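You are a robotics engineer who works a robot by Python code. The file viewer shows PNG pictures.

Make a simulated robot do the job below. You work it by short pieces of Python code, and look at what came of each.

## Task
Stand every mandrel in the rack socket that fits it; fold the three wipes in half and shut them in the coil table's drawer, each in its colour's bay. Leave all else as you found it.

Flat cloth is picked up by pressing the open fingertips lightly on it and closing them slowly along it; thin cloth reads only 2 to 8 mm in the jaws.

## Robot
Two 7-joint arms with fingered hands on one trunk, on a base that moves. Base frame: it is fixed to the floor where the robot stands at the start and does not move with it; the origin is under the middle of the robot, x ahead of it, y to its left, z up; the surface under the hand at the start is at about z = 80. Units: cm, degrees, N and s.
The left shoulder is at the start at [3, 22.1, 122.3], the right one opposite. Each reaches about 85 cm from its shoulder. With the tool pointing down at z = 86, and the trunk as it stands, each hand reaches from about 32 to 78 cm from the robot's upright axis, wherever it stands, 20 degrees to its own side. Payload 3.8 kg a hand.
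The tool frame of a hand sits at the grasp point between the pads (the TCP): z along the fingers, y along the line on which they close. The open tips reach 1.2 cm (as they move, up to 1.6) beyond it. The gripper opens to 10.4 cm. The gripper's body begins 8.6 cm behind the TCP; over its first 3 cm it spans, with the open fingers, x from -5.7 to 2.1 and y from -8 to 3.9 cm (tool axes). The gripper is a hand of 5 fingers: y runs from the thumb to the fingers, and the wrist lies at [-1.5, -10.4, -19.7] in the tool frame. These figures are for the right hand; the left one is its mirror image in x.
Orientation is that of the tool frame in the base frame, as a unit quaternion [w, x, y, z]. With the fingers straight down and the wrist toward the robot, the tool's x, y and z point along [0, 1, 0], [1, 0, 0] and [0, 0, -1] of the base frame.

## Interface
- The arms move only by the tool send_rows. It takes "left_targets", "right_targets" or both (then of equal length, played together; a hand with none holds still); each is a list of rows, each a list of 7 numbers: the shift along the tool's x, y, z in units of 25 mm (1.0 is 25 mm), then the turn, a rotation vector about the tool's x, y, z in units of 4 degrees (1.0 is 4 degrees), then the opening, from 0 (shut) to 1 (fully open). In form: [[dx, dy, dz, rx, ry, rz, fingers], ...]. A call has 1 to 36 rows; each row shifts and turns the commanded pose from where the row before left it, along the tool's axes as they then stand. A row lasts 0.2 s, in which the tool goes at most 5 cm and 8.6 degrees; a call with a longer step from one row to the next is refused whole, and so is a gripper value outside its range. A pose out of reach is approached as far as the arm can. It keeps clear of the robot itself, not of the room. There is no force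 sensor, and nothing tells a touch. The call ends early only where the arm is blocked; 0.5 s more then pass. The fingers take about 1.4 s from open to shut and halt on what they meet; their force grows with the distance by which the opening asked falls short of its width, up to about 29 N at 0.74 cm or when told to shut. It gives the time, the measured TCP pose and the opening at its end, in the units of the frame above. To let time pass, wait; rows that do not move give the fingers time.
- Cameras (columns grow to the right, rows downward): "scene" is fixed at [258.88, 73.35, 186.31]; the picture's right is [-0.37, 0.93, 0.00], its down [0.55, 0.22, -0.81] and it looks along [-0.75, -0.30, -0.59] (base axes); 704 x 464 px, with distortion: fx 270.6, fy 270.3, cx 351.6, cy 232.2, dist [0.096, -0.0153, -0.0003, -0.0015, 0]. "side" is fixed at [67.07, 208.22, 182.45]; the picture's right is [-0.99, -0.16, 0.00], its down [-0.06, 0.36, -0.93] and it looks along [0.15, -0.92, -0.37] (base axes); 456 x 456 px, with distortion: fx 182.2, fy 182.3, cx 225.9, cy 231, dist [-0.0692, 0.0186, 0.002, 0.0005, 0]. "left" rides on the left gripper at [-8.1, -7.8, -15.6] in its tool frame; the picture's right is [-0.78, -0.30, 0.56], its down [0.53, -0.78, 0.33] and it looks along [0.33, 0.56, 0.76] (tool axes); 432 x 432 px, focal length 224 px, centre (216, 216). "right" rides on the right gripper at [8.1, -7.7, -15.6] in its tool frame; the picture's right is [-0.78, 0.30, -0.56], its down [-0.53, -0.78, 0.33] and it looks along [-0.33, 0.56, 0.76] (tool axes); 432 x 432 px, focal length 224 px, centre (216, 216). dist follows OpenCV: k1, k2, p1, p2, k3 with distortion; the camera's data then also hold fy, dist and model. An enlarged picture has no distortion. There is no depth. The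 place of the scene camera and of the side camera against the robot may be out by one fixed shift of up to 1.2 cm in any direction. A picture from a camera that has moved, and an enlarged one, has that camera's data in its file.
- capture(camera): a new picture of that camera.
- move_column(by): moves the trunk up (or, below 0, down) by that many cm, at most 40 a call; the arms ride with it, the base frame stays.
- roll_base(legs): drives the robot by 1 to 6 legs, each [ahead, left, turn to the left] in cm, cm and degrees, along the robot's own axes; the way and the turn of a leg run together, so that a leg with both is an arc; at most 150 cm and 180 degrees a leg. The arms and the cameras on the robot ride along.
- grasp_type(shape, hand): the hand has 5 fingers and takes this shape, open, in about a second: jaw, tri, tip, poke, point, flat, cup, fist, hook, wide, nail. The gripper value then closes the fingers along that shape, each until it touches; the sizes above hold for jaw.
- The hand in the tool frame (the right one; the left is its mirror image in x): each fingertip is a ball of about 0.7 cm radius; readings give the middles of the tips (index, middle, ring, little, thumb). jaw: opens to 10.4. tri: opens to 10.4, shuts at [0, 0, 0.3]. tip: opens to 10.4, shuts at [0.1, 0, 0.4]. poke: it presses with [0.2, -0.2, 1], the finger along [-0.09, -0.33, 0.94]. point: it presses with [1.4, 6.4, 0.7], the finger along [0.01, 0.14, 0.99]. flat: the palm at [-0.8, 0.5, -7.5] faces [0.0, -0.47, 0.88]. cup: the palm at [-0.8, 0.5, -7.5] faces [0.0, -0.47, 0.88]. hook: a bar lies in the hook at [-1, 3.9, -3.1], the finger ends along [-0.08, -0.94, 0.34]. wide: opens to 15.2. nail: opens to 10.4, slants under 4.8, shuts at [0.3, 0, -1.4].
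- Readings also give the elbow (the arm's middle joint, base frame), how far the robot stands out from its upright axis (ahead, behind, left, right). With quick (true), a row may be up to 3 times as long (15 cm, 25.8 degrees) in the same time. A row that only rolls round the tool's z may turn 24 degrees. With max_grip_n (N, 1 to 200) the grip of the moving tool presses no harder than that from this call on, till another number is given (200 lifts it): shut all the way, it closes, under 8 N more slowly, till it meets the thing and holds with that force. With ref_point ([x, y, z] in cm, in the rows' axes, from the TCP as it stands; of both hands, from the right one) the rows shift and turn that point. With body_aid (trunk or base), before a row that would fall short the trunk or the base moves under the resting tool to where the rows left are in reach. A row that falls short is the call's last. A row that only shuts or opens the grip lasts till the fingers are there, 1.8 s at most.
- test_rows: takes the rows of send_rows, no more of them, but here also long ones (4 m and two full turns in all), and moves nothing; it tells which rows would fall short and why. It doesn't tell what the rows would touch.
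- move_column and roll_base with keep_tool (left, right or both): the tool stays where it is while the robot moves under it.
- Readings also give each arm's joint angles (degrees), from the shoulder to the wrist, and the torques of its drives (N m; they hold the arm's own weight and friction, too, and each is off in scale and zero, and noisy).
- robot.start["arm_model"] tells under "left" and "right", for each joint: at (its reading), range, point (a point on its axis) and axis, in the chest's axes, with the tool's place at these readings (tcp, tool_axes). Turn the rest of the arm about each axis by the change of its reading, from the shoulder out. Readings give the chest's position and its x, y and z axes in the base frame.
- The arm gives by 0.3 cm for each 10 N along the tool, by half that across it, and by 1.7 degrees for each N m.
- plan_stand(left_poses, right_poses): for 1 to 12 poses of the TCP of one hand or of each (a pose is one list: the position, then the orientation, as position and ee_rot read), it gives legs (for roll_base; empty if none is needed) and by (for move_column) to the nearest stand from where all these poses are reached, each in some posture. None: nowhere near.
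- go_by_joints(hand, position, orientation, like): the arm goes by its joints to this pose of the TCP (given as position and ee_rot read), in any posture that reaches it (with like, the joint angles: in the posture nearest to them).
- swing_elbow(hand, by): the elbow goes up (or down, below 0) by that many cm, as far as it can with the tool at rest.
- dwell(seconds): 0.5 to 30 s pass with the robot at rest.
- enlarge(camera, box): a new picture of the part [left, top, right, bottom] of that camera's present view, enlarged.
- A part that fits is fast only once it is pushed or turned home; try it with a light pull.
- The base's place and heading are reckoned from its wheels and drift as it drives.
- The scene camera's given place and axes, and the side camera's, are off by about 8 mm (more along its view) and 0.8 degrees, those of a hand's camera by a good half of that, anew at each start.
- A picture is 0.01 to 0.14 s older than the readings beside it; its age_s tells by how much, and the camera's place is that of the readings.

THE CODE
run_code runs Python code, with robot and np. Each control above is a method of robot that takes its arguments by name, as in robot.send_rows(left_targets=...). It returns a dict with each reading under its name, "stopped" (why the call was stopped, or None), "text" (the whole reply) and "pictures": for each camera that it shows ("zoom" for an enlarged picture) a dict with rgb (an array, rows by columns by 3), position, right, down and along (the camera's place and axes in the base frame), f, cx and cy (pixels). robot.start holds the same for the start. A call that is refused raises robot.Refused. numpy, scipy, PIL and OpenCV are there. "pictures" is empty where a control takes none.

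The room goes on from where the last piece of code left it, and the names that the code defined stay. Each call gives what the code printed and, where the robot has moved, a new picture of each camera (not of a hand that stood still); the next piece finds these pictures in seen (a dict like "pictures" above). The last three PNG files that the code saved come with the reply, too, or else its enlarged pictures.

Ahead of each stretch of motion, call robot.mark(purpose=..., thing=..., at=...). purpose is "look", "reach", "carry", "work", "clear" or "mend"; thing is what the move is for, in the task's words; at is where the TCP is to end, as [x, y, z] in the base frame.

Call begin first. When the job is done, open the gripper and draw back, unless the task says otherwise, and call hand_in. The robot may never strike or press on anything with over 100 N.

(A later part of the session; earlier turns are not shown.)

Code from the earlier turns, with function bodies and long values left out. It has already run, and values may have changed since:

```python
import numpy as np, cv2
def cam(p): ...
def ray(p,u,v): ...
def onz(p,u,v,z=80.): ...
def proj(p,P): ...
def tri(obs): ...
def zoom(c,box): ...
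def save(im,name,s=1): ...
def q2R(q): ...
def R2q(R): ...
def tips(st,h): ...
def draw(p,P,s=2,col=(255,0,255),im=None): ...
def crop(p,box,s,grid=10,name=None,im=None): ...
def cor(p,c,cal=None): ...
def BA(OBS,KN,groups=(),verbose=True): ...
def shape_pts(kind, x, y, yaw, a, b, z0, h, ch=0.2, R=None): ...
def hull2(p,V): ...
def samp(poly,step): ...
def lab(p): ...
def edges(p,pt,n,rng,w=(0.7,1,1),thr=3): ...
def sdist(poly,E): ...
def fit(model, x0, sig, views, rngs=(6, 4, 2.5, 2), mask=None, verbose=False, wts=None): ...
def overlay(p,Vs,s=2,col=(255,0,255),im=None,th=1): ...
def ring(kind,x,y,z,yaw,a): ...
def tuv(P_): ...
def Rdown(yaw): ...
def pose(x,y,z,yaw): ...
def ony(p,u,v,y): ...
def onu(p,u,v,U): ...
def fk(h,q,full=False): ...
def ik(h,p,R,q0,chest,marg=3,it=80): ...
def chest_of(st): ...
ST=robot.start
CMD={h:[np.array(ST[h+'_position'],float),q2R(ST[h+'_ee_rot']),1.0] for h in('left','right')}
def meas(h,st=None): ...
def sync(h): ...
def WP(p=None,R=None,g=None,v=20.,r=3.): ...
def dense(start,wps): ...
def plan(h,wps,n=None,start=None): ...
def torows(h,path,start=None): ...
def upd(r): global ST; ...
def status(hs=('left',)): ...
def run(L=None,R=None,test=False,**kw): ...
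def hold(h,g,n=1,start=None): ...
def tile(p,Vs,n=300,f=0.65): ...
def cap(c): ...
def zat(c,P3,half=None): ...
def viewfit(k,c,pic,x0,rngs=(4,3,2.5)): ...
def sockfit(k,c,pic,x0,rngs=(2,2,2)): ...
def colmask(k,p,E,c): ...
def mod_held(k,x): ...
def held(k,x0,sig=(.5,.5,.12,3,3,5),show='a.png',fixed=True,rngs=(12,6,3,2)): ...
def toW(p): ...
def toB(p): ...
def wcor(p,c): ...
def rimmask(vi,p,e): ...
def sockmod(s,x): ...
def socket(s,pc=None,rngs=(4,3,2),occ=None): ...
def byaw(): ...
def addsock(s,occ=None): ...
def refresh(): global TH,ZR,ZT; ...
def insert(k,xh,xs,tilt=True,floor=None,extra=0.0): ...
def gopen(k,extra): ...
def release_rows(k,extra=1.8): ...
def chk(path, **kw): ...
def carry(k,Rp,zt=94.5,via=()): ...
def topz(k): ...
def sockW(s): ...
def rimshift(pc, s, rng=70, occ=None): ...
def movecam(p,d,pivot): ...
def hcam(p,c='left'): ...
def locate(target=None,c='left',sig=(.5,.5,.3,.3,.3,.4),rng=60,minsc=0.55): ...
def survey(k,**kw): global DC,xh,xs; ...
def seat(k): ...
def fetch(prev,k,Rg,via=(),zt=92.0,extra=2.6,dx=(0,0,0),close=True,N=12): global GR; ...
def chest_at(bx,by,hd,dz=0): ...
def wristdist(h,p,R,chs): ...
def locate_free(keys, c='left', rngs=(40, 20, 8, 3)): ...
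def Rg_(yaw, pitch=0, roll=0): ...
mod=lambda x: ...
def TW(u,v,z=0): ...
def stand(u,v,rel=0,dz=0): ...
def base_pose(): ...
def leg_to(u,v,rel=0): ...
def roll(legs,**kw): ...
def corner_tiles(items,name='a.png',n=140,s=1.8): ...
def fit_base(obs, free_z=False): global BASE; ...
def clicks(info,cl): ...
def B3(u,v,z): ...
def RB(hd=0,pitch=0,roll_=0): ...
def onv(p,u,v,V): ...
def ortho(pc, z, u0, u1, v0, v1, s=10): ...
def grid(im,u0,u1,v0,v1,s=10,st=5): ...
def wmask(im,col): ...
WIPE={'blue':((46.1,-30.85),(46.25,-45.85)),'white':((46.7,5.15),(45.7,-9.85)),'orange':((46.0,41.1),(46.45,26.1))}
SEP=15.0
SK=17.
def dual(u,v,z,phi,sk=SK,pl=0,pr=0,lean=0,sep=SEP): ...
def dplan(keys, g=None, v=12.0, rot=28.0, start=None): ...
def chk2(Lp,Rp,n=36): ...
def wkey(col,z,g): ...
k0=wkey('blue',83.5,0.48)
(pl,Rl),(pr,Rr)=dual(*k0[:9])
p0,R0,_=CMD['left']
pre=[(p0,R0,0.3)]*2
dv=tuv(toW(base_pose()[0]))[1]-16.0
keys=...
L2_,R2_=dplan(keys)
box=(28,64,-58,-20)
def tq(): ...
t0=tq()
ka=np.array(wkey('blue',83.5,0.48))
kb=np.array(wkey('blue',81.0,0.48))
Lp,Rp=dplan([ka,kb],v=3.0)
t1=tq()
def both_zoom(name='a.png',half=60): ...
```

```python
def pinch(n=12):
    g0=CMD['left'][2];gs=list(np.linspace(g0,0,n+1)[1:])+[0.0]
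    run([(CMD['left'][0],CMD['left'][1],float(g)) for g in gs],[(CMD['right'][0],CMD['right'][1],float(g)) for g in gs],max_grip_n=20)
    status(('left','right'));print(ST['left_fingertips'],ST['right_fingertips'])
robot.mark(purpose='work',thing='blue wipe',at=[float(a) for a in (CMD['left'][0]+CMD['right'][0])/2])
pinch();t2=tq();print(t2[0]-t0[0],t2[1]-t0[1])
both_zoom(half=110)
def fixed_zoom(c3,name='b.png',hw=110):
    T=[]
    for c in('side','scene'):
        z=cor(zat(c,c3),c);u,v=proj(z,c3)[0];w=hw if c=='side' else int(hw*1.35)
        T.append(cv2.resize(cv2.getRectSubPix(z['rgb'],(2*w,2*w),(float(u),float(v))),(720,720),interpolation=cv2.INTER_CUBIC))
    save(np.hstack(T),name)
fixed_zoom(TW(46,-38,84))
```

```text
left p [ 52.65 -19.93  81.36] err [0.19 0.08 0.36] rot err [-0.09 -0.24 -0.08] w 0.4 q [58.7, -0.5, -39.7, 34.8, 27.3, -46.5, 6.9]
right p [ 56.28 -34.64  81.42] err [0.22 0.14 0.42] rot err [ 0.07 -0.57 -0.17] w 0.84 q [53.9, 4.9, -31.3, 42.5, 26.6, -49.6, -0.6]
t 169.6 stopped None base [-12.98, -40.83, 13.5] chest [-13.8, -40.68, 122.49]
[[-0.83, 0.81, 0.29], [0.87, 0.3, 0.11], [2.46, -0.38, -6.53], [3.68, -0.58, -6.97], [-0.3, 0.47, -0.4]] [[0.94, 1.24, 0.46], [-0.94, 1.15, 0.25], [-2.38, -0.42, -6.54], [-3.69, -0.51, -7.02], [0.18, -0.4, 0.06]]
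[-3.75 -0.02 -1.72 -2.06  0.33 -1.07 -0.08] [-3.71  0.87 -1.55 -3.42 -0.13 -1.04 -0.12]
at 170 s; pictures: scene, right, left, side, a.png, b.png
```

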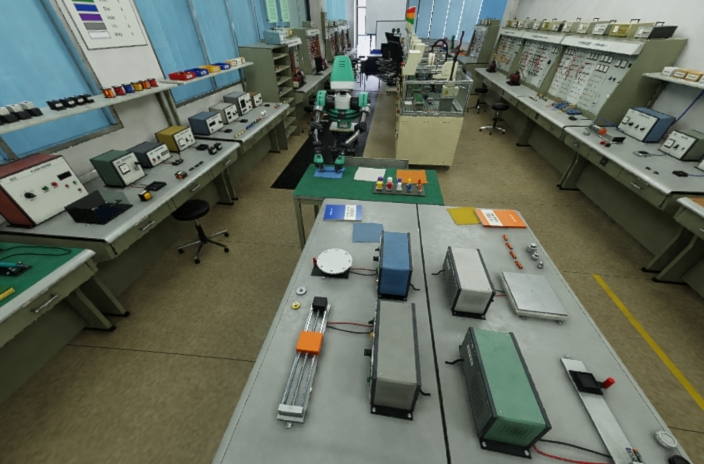

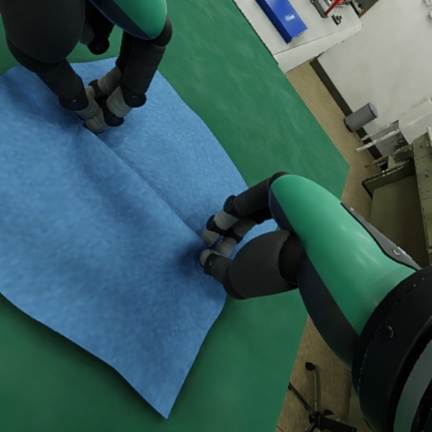

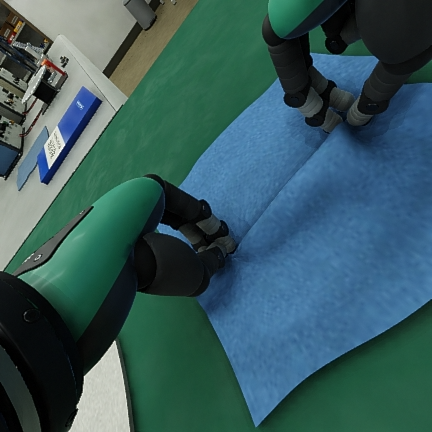

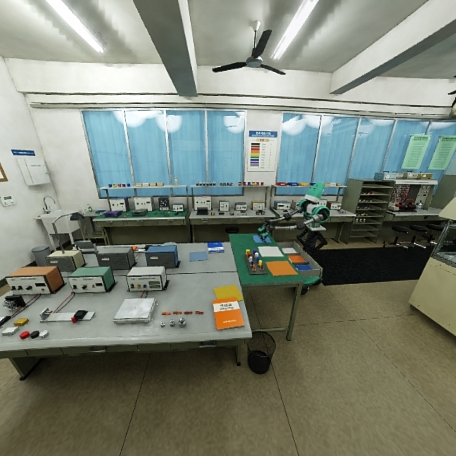

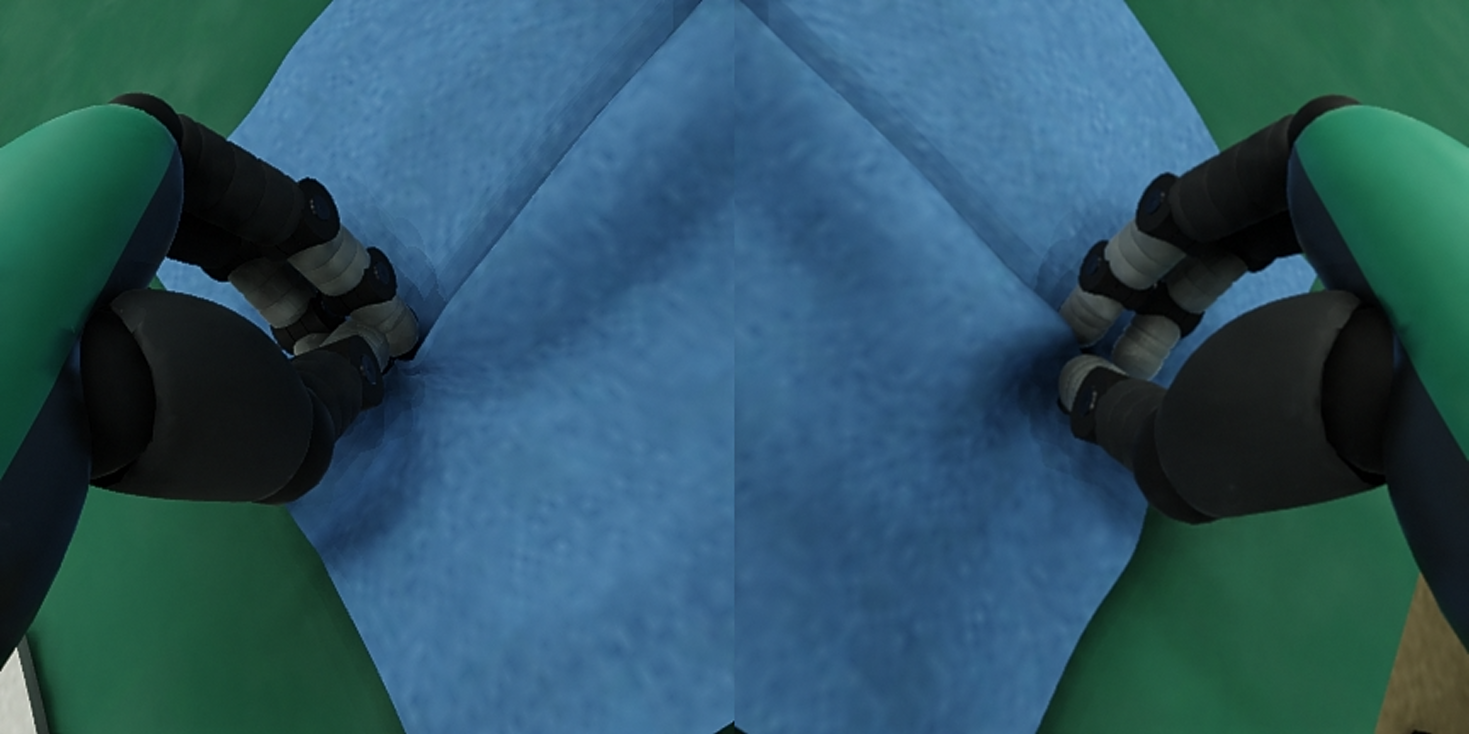

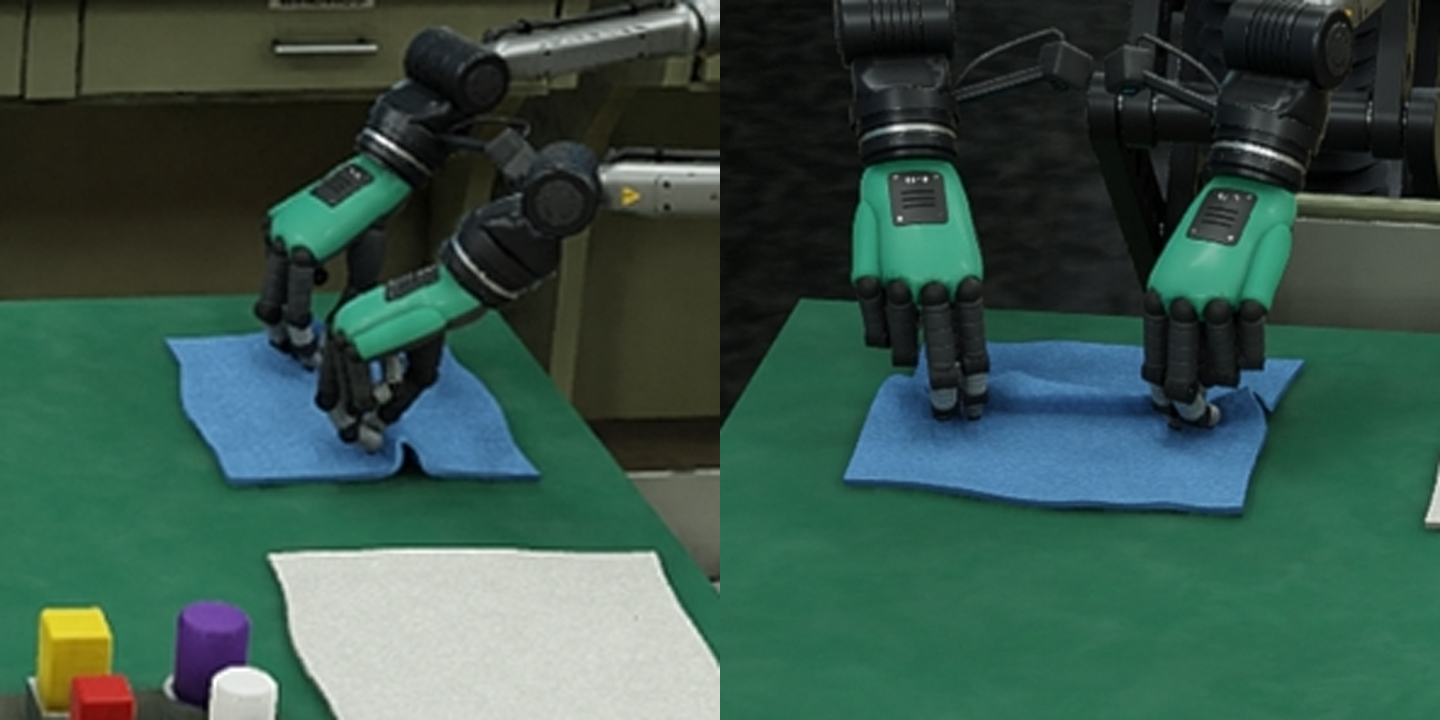

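```python
c3=TW(46,-38,84)
zS=cor(zat('side',c3),'side');zC=cor(zat('scene',c3),'scene')
def unz(z,c3,w,x,y):
    u,v=proj(z,c3)[0];return u+.5+(x-360)*2*w/720,v+.5+(y-360)*2*w/720
print('crest left end',[ (tuv(X),r_) for X,r_ in [tri([(zS,*unz(zS,c3,110,405,443)),(zC,*unz(zC,c3,148,535,390))])]])
box=(28,64,-58,-20)
rows=[]
for z in(80.35,82.3):
    rows.append(np.hstack([grid(ortho(pc,z,*box,s=11),*box,s=11) for pc in(hcam(cap('left')),hcam(cap('right'),'right'),zS,zC)]))
save(np.vstack(rows),'a.png')
print([tuv(toW(t)) for h in('left','right') for t in tips(ST,h)[[0,1,4]]])
```

```text
crest left end [(array([ 45.58, -27.15,  82.4 ]), [np.float64(0.004008945951424796), np.float64(0.004008945951417318)])]
[array([ 46.99, -31.74,  81.07]), array([ 46.98, -29.97,  81.25]), array([ 46.81, -31.14,  81.76]), array([ 47.55, -44.6 ,  80.97]), array([ 48.03, -46.42,  81.18]), array([ 46.21, -45.82,  81.36])]
at 170 s; pictures: a.png
```

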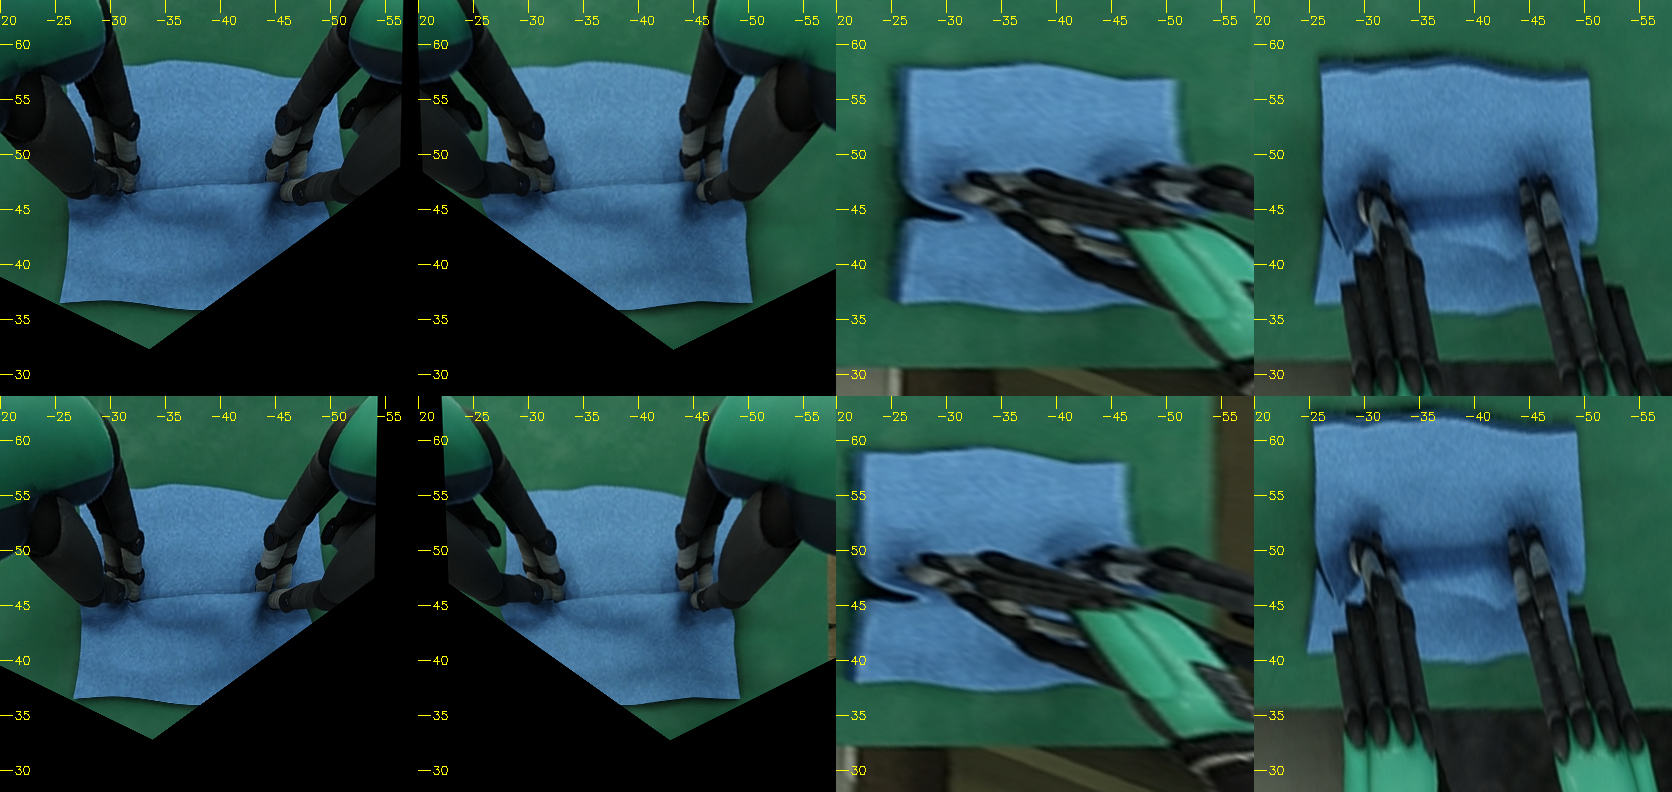

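```python
a=zat('right',meas('left')[0],45);b=zat('left',meas('right')[0],45)
save(np.hstack([a['rgb'],b['rgb']]),'a.png',1.8)
both_zoom('b.png',36)
fixed_zoom(TW(46,-31,82),'c.png',45)
```

```text
at 170 s; pictures: a.png, b.png, c.png
```

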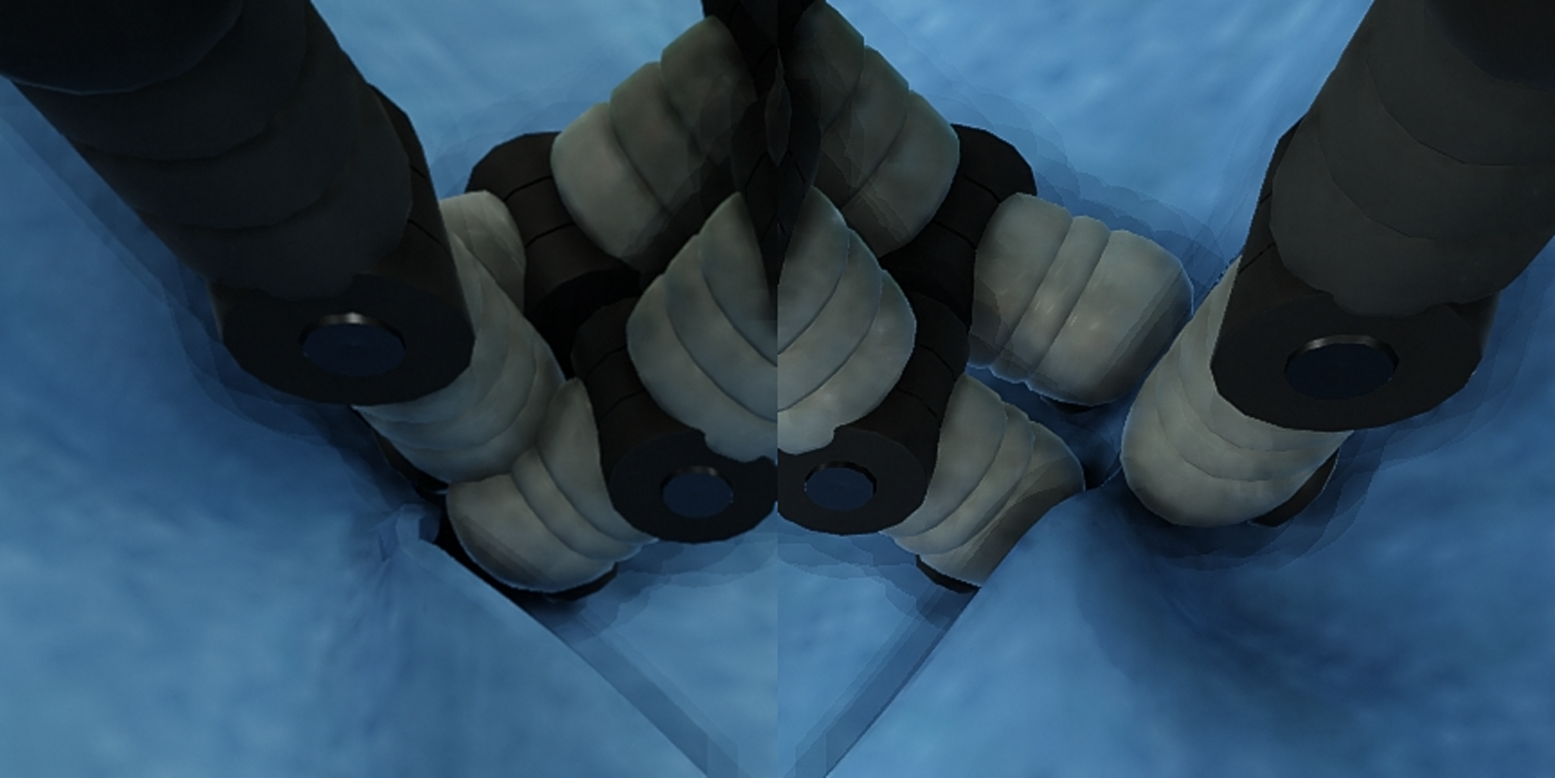

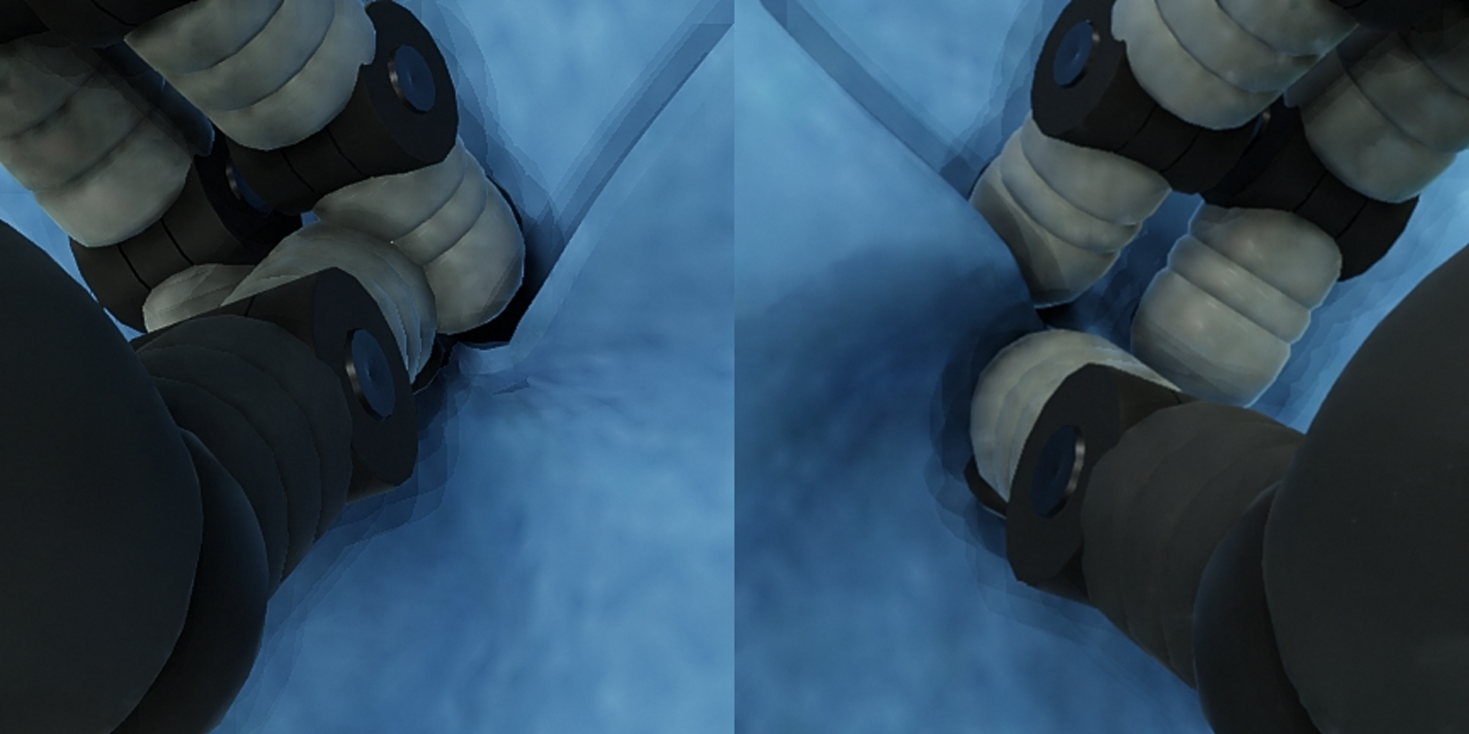

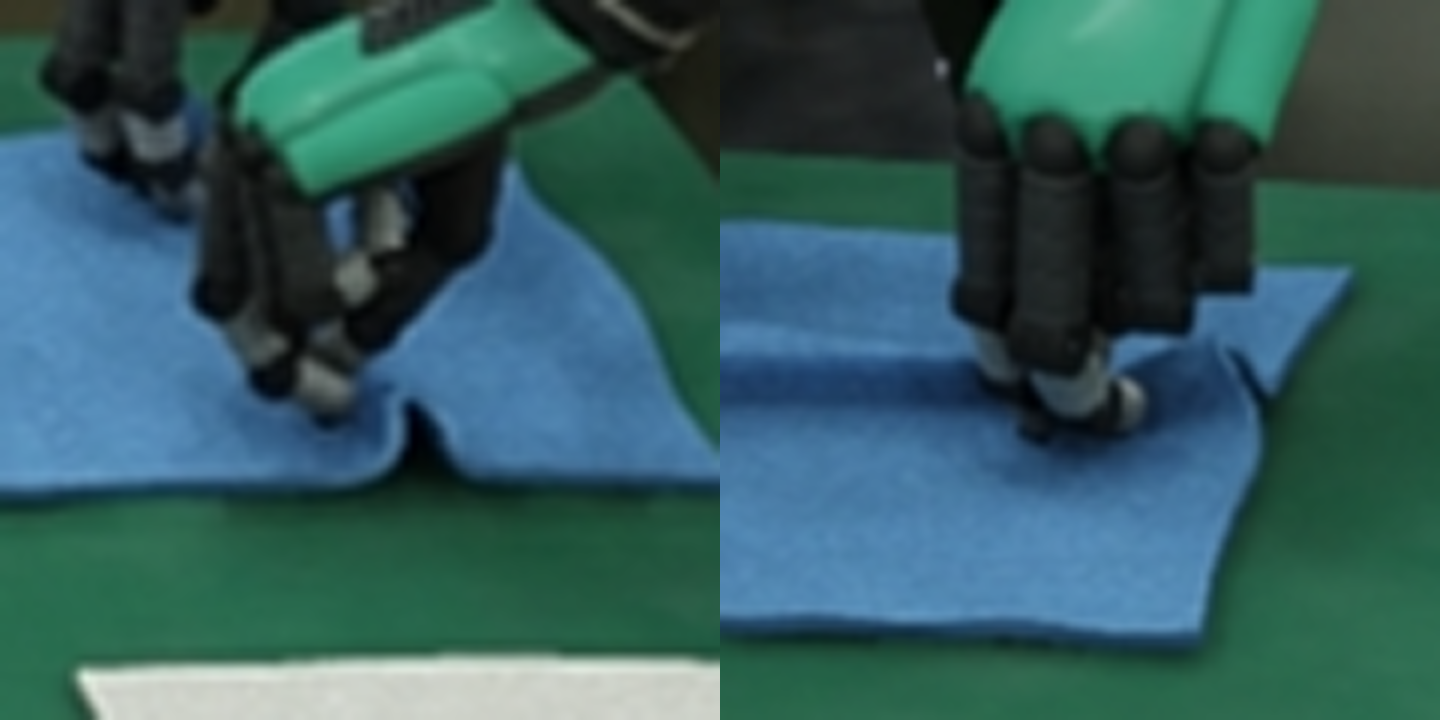

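```python
kb[9]=0.0;kc=kb.copy();kc[2]=83.8
robot.mark(purpose='mend',thing='blue wipe',at=[float(a) for a in B3(kc[0],kc[1],kc[2])])
Lp,Rp=dplan([kb,kc],v=3.0)
run(Lp,Rp);status(('left','right'));print(ST['left_fingertips'],ST['right_fingertips'])
both_zoom(half=110);fixed_zoom(TW(46,-38,84))
```

```text
left p [ 52.49 -19.86  83.9 ] err [0.03 0.15 0.1 ] rot err [-0.08  0.08 -0.08] w 0.0 q [58.4, 1.4, -39.4, 41.2, 26.8, -51.6, 8.5]
right p [ 56.06 -34.91  83.83] err [ 0.   -0.13  0.03] rot err [-0.11 -0.2  -0.17] w 0.61 q [53.6, 6.4, -31.0, 48.1, 26.2, -54.6, 1.0]
t 171.2 stopped None base [-12.98, -40.83, 13.5] chest [-13.87, -40.82, 122.56]
[[-0.75, 0.58, 0.53], [1.08, -0.23, 0.3], [2.49, -0.74, -5.82], [3.65, -0.81, -6.51], [-0.15, 0.13, 0.15]] [[1.04, 1.16, 0.39], [-0.77, 1.06, 0.32], [-2.38, -0.42, -6.54], [-3.69, -0.51, -7.02], [0.25, -0.48, 0.1]]
at 173 s; pictures: scene, right, left, side, a.png, b.png
```

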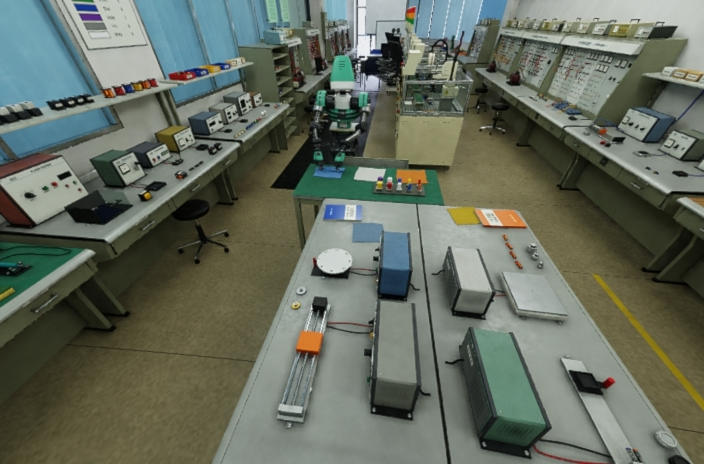

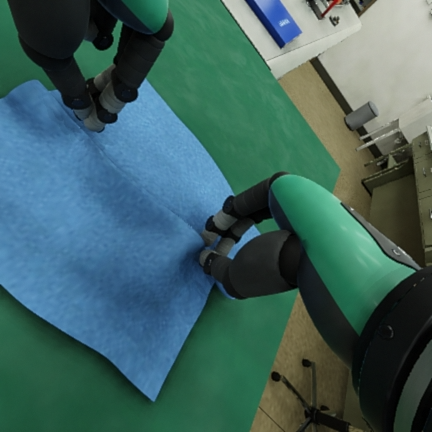

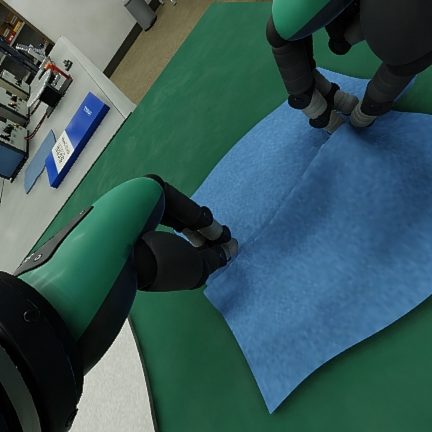

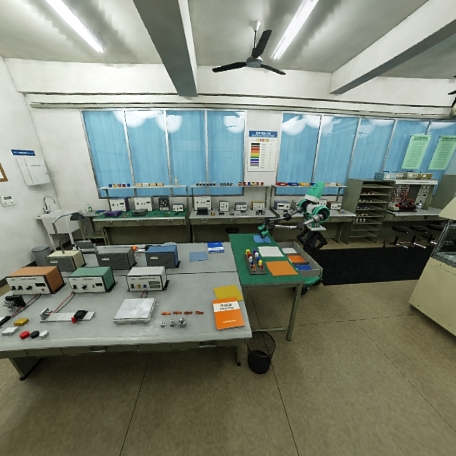

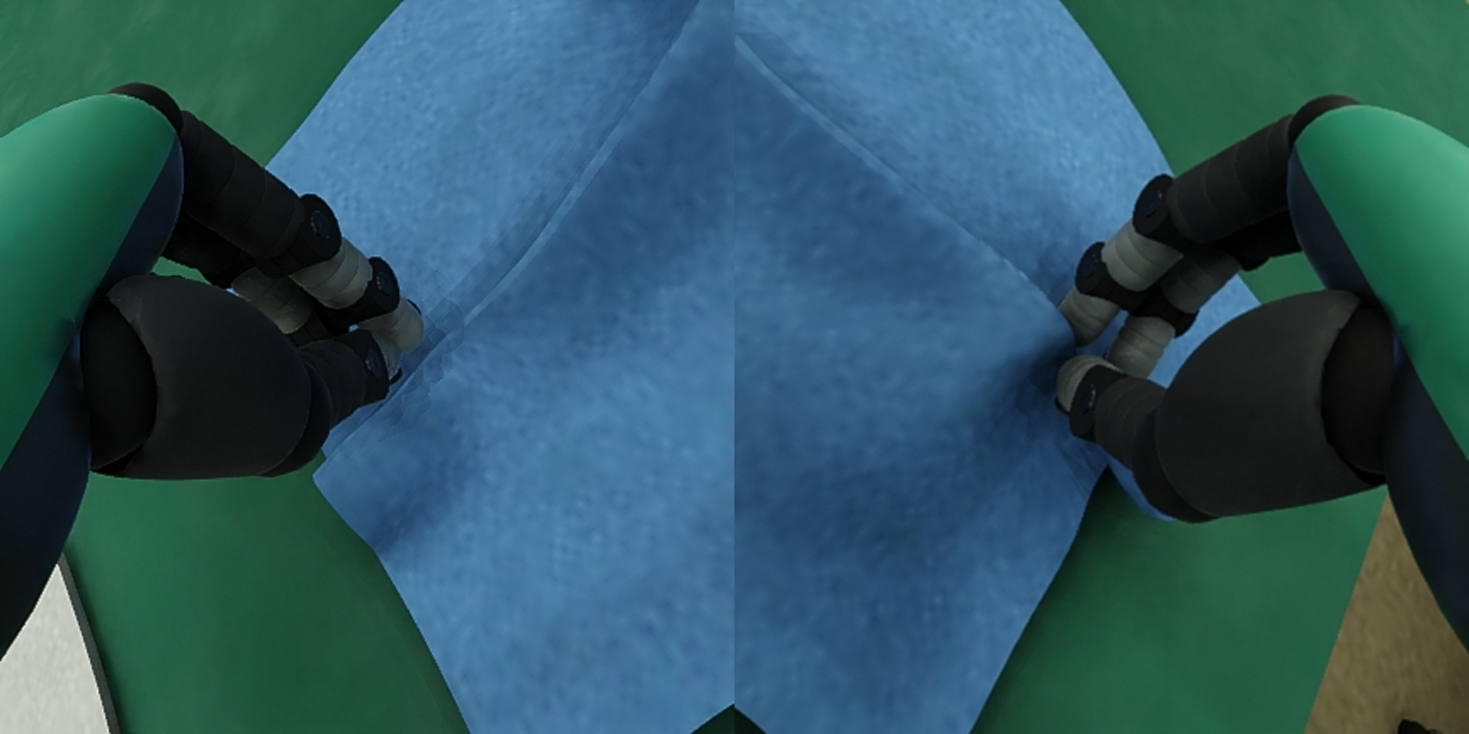

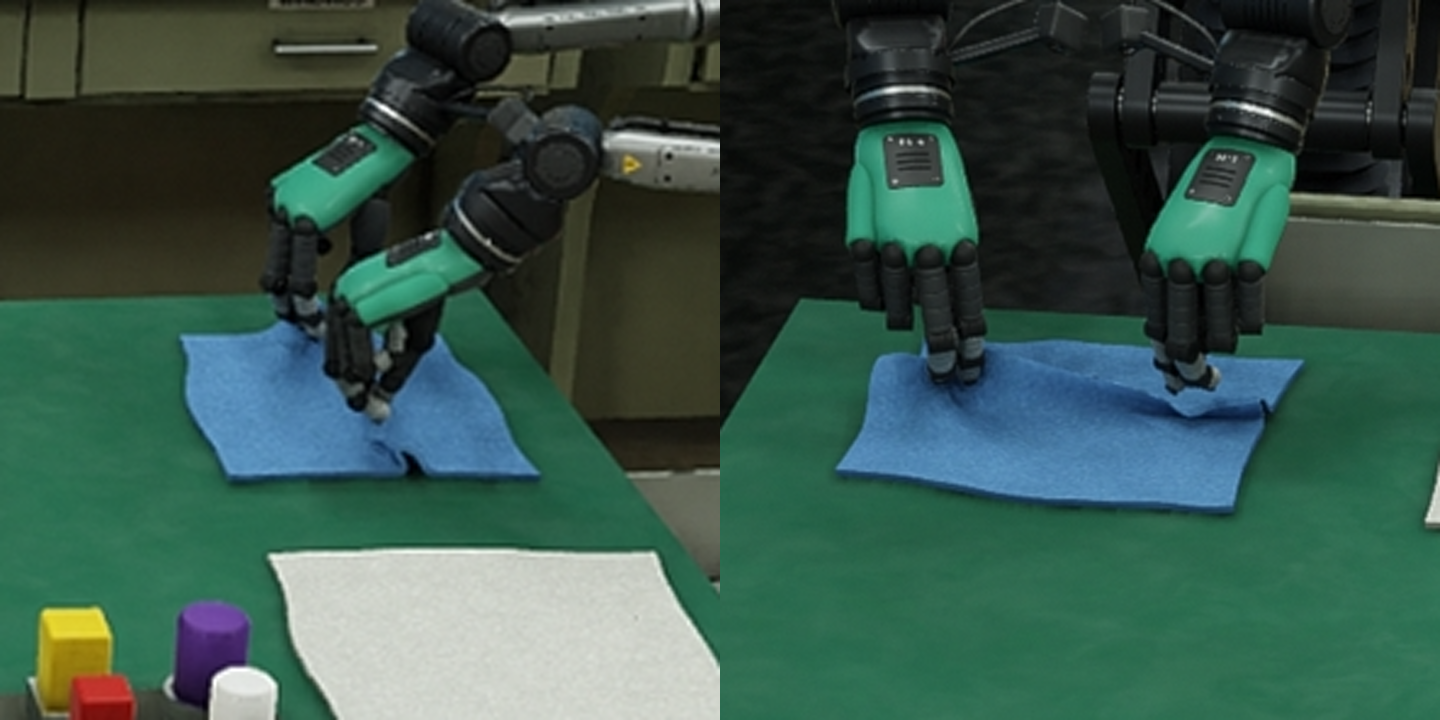

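```python
zS=cor(zat('side',c3),'side');zC=cor(zat('scene',c3),'scene')
print('crest left end',[ (tuv(X),r_) for X,r_ in [tri([(zS,*unz(zS,c3,110,410,452)),(zC,*unz(zC,c3,148,544,400))])]])
box=(32,62,-54,-22)
rows=[]
for z in(80.35,81.5):
    rows.append(np.hstack([grid(ortho(pc,z,*box,s=13),*box,s=13,st=2) for pc in(hcam(cap('left')),hcam(cap('right'),'right'),zS,zC)]))
save(np.vstack(rows),'a.png')
fixed_zoom(TW(46,-31,82),'c.png',45)
a=zat('right',B3(46,-31,81.5),70);b=zat('left',B3(46,-31,81.5),70)
save(np.hstack([a['rgb'],b['rgb']]),'b.png',1.8)
```

```text
crest left end [(array([ 45.37, -26.67,  81.81]), [np.float64(0.1256789446893247), np.float64(0.1256789446893515)])]
at 177 s; pictures: a.png, c.png, b.png
```

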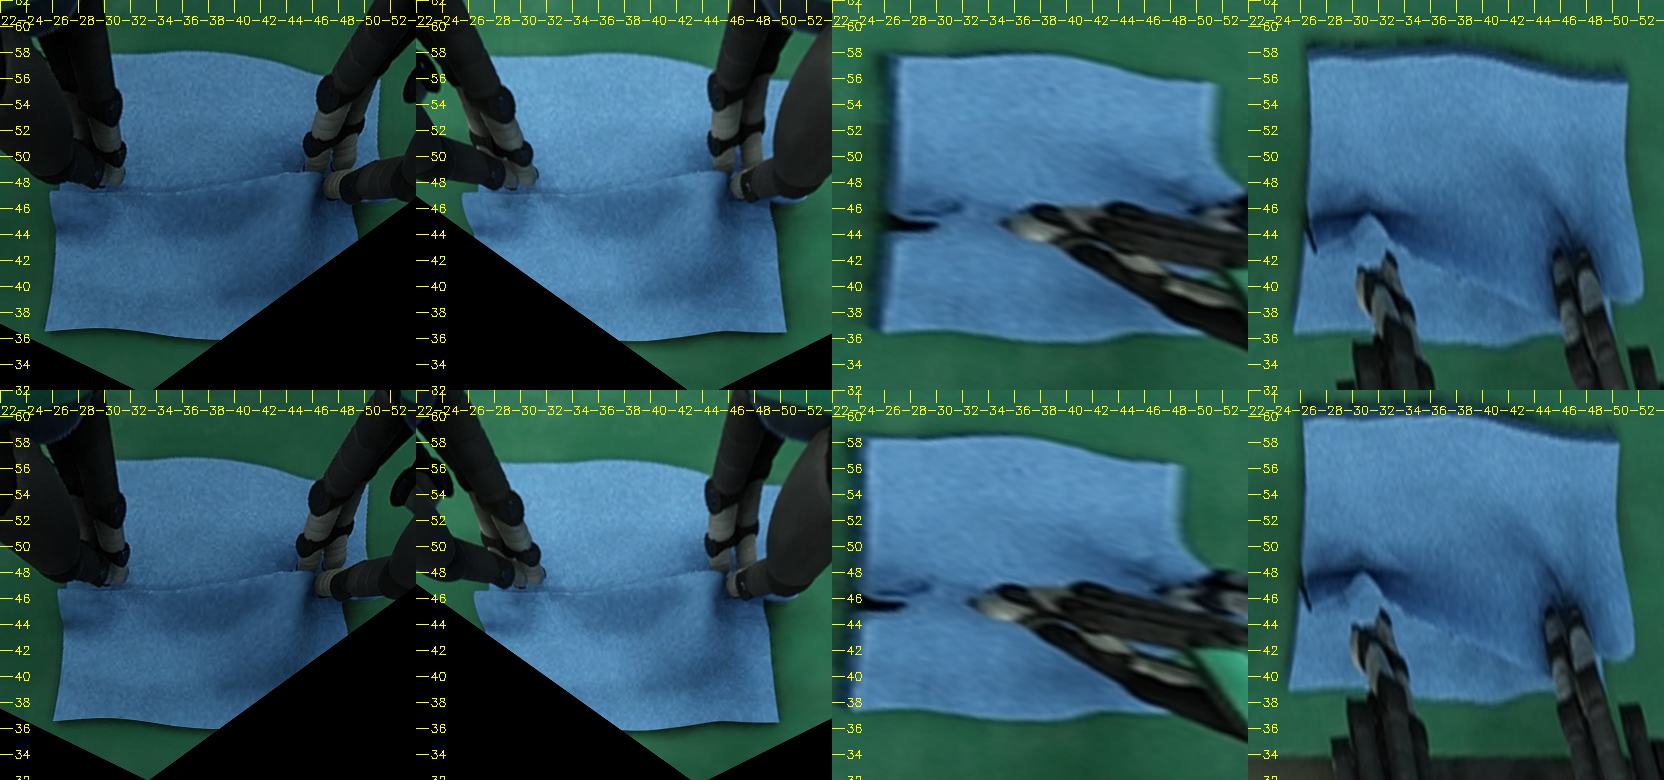

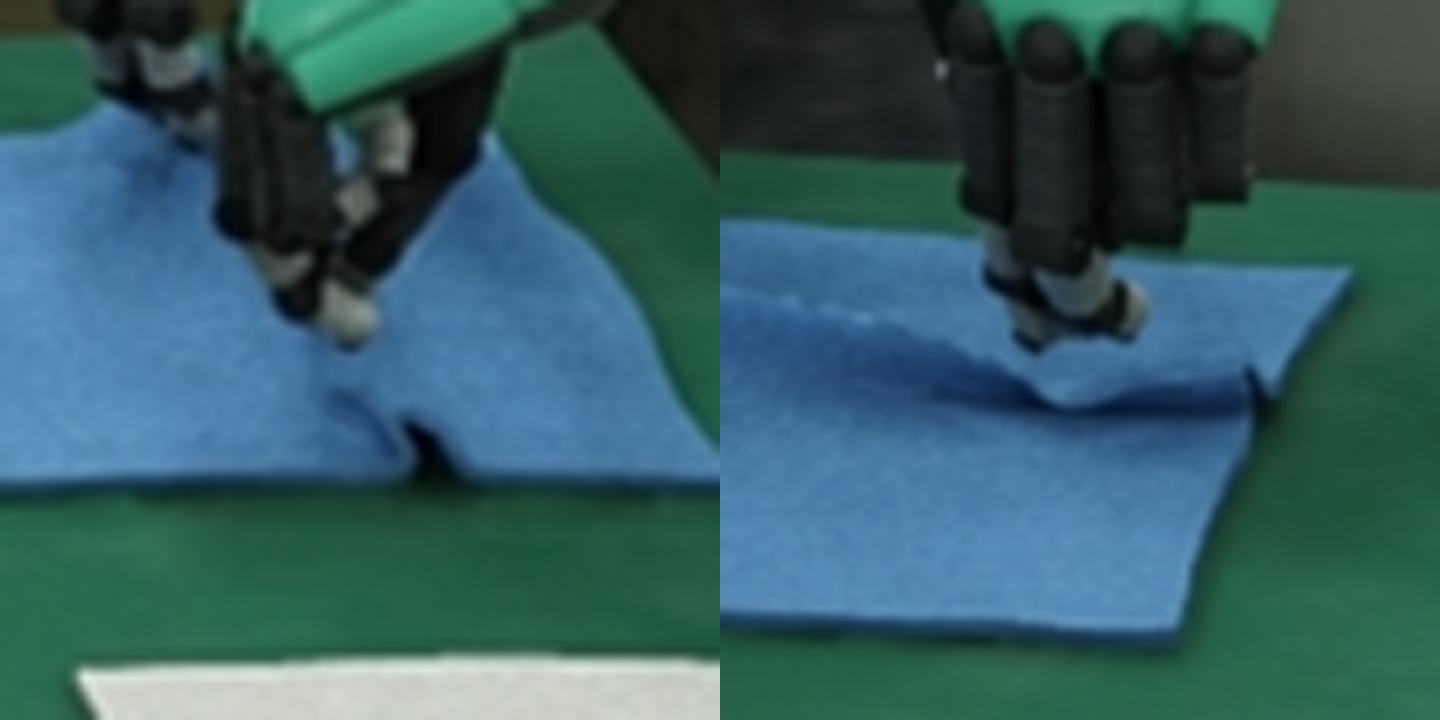

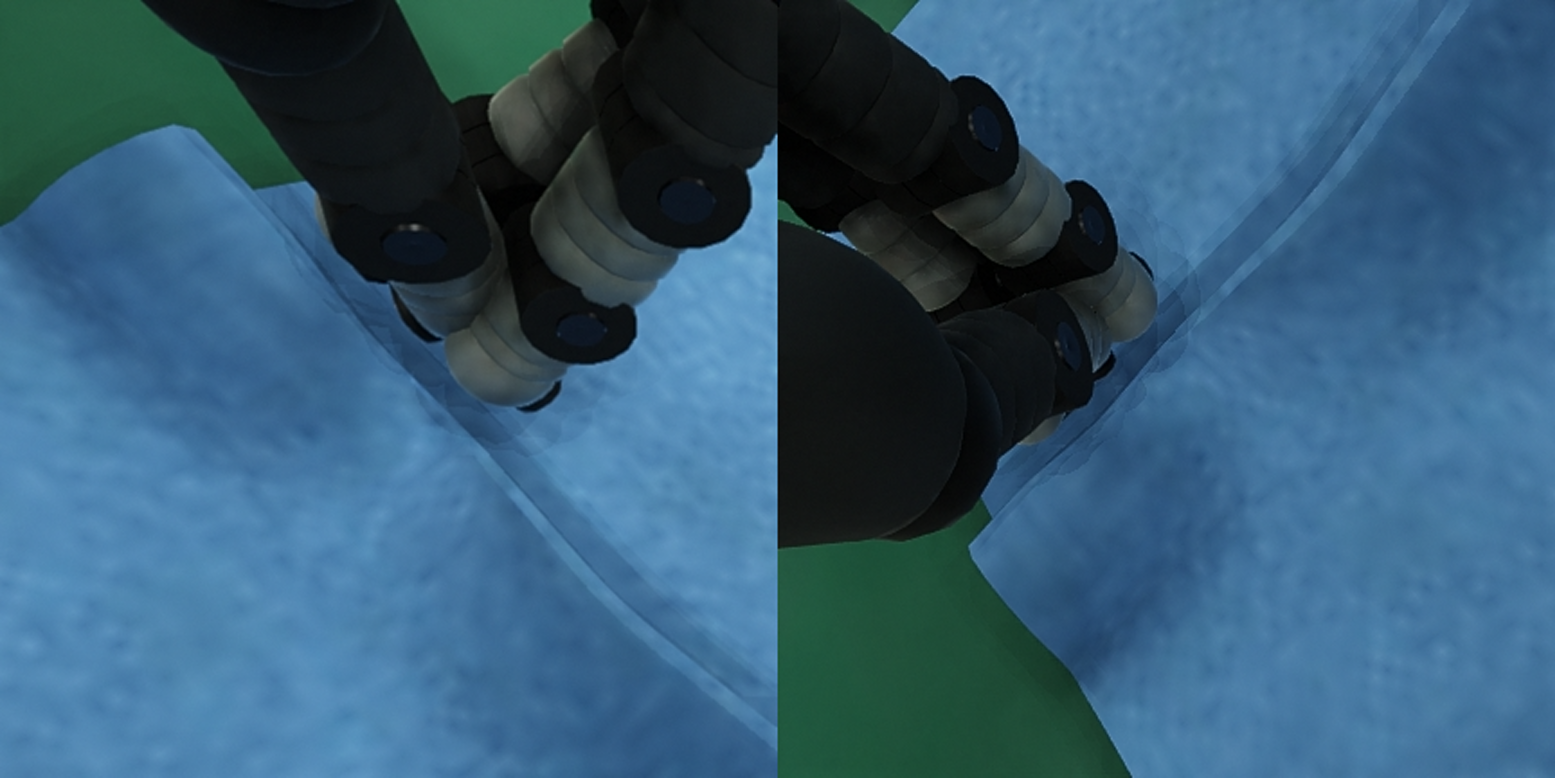

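```python
pr,Rr,_=CMD['right'];pl,Rl,_=CMD['left']
Rp=plan('right',[WP(pr+[0,0,4.5],None,0.0,v=4)])
Lp=plan('left',[WP(pl+[0,0,1.2],None,0.48,v=4)],n=len(Rp))
run(Lp,Rp);status(('left','right'))
both_zoom(half=130);fixed_zoom(TW(46,-38,84))
zS=cor(zat('side',c3),'side');zC=cor(zat('scene',c3),'scene')
save(np.hstack([grid(ortho(pc,80.35,*box,s=13),*box,s=13,st=4) for pc in(hcam(robot.capture(camera='left')['pictures']['left']),hcam(robot.capture(camera='right')['pictures']['right'],'right'),zS,zC)]),'c.png')
```

```text
left p [ 52.46 -19.9   84.94] err [-0.    0.11 -0.06] rot err [-0.08  0.08 -0.08] w 4.5 q [58.3, 2.2, -39.2, 43.9, 26.6, -53.8, 9.2]
right p [ 55.93 -35.02  88.3 ] err [-0.13 -0.24 -0.  ] rot err [-0.21 -0.14 -0.17] w 0.61 q [54.4, 8.0, -30.3, 55.3, 26.2, -61.7, 2.8]
t 181.1 stopped None base [-12.98, -40.83, 13.5] chest [-13.87, -40.82, 122.56]
at 181 s; pictures: scene, right, left, side, a.png, b.png, c.png
```

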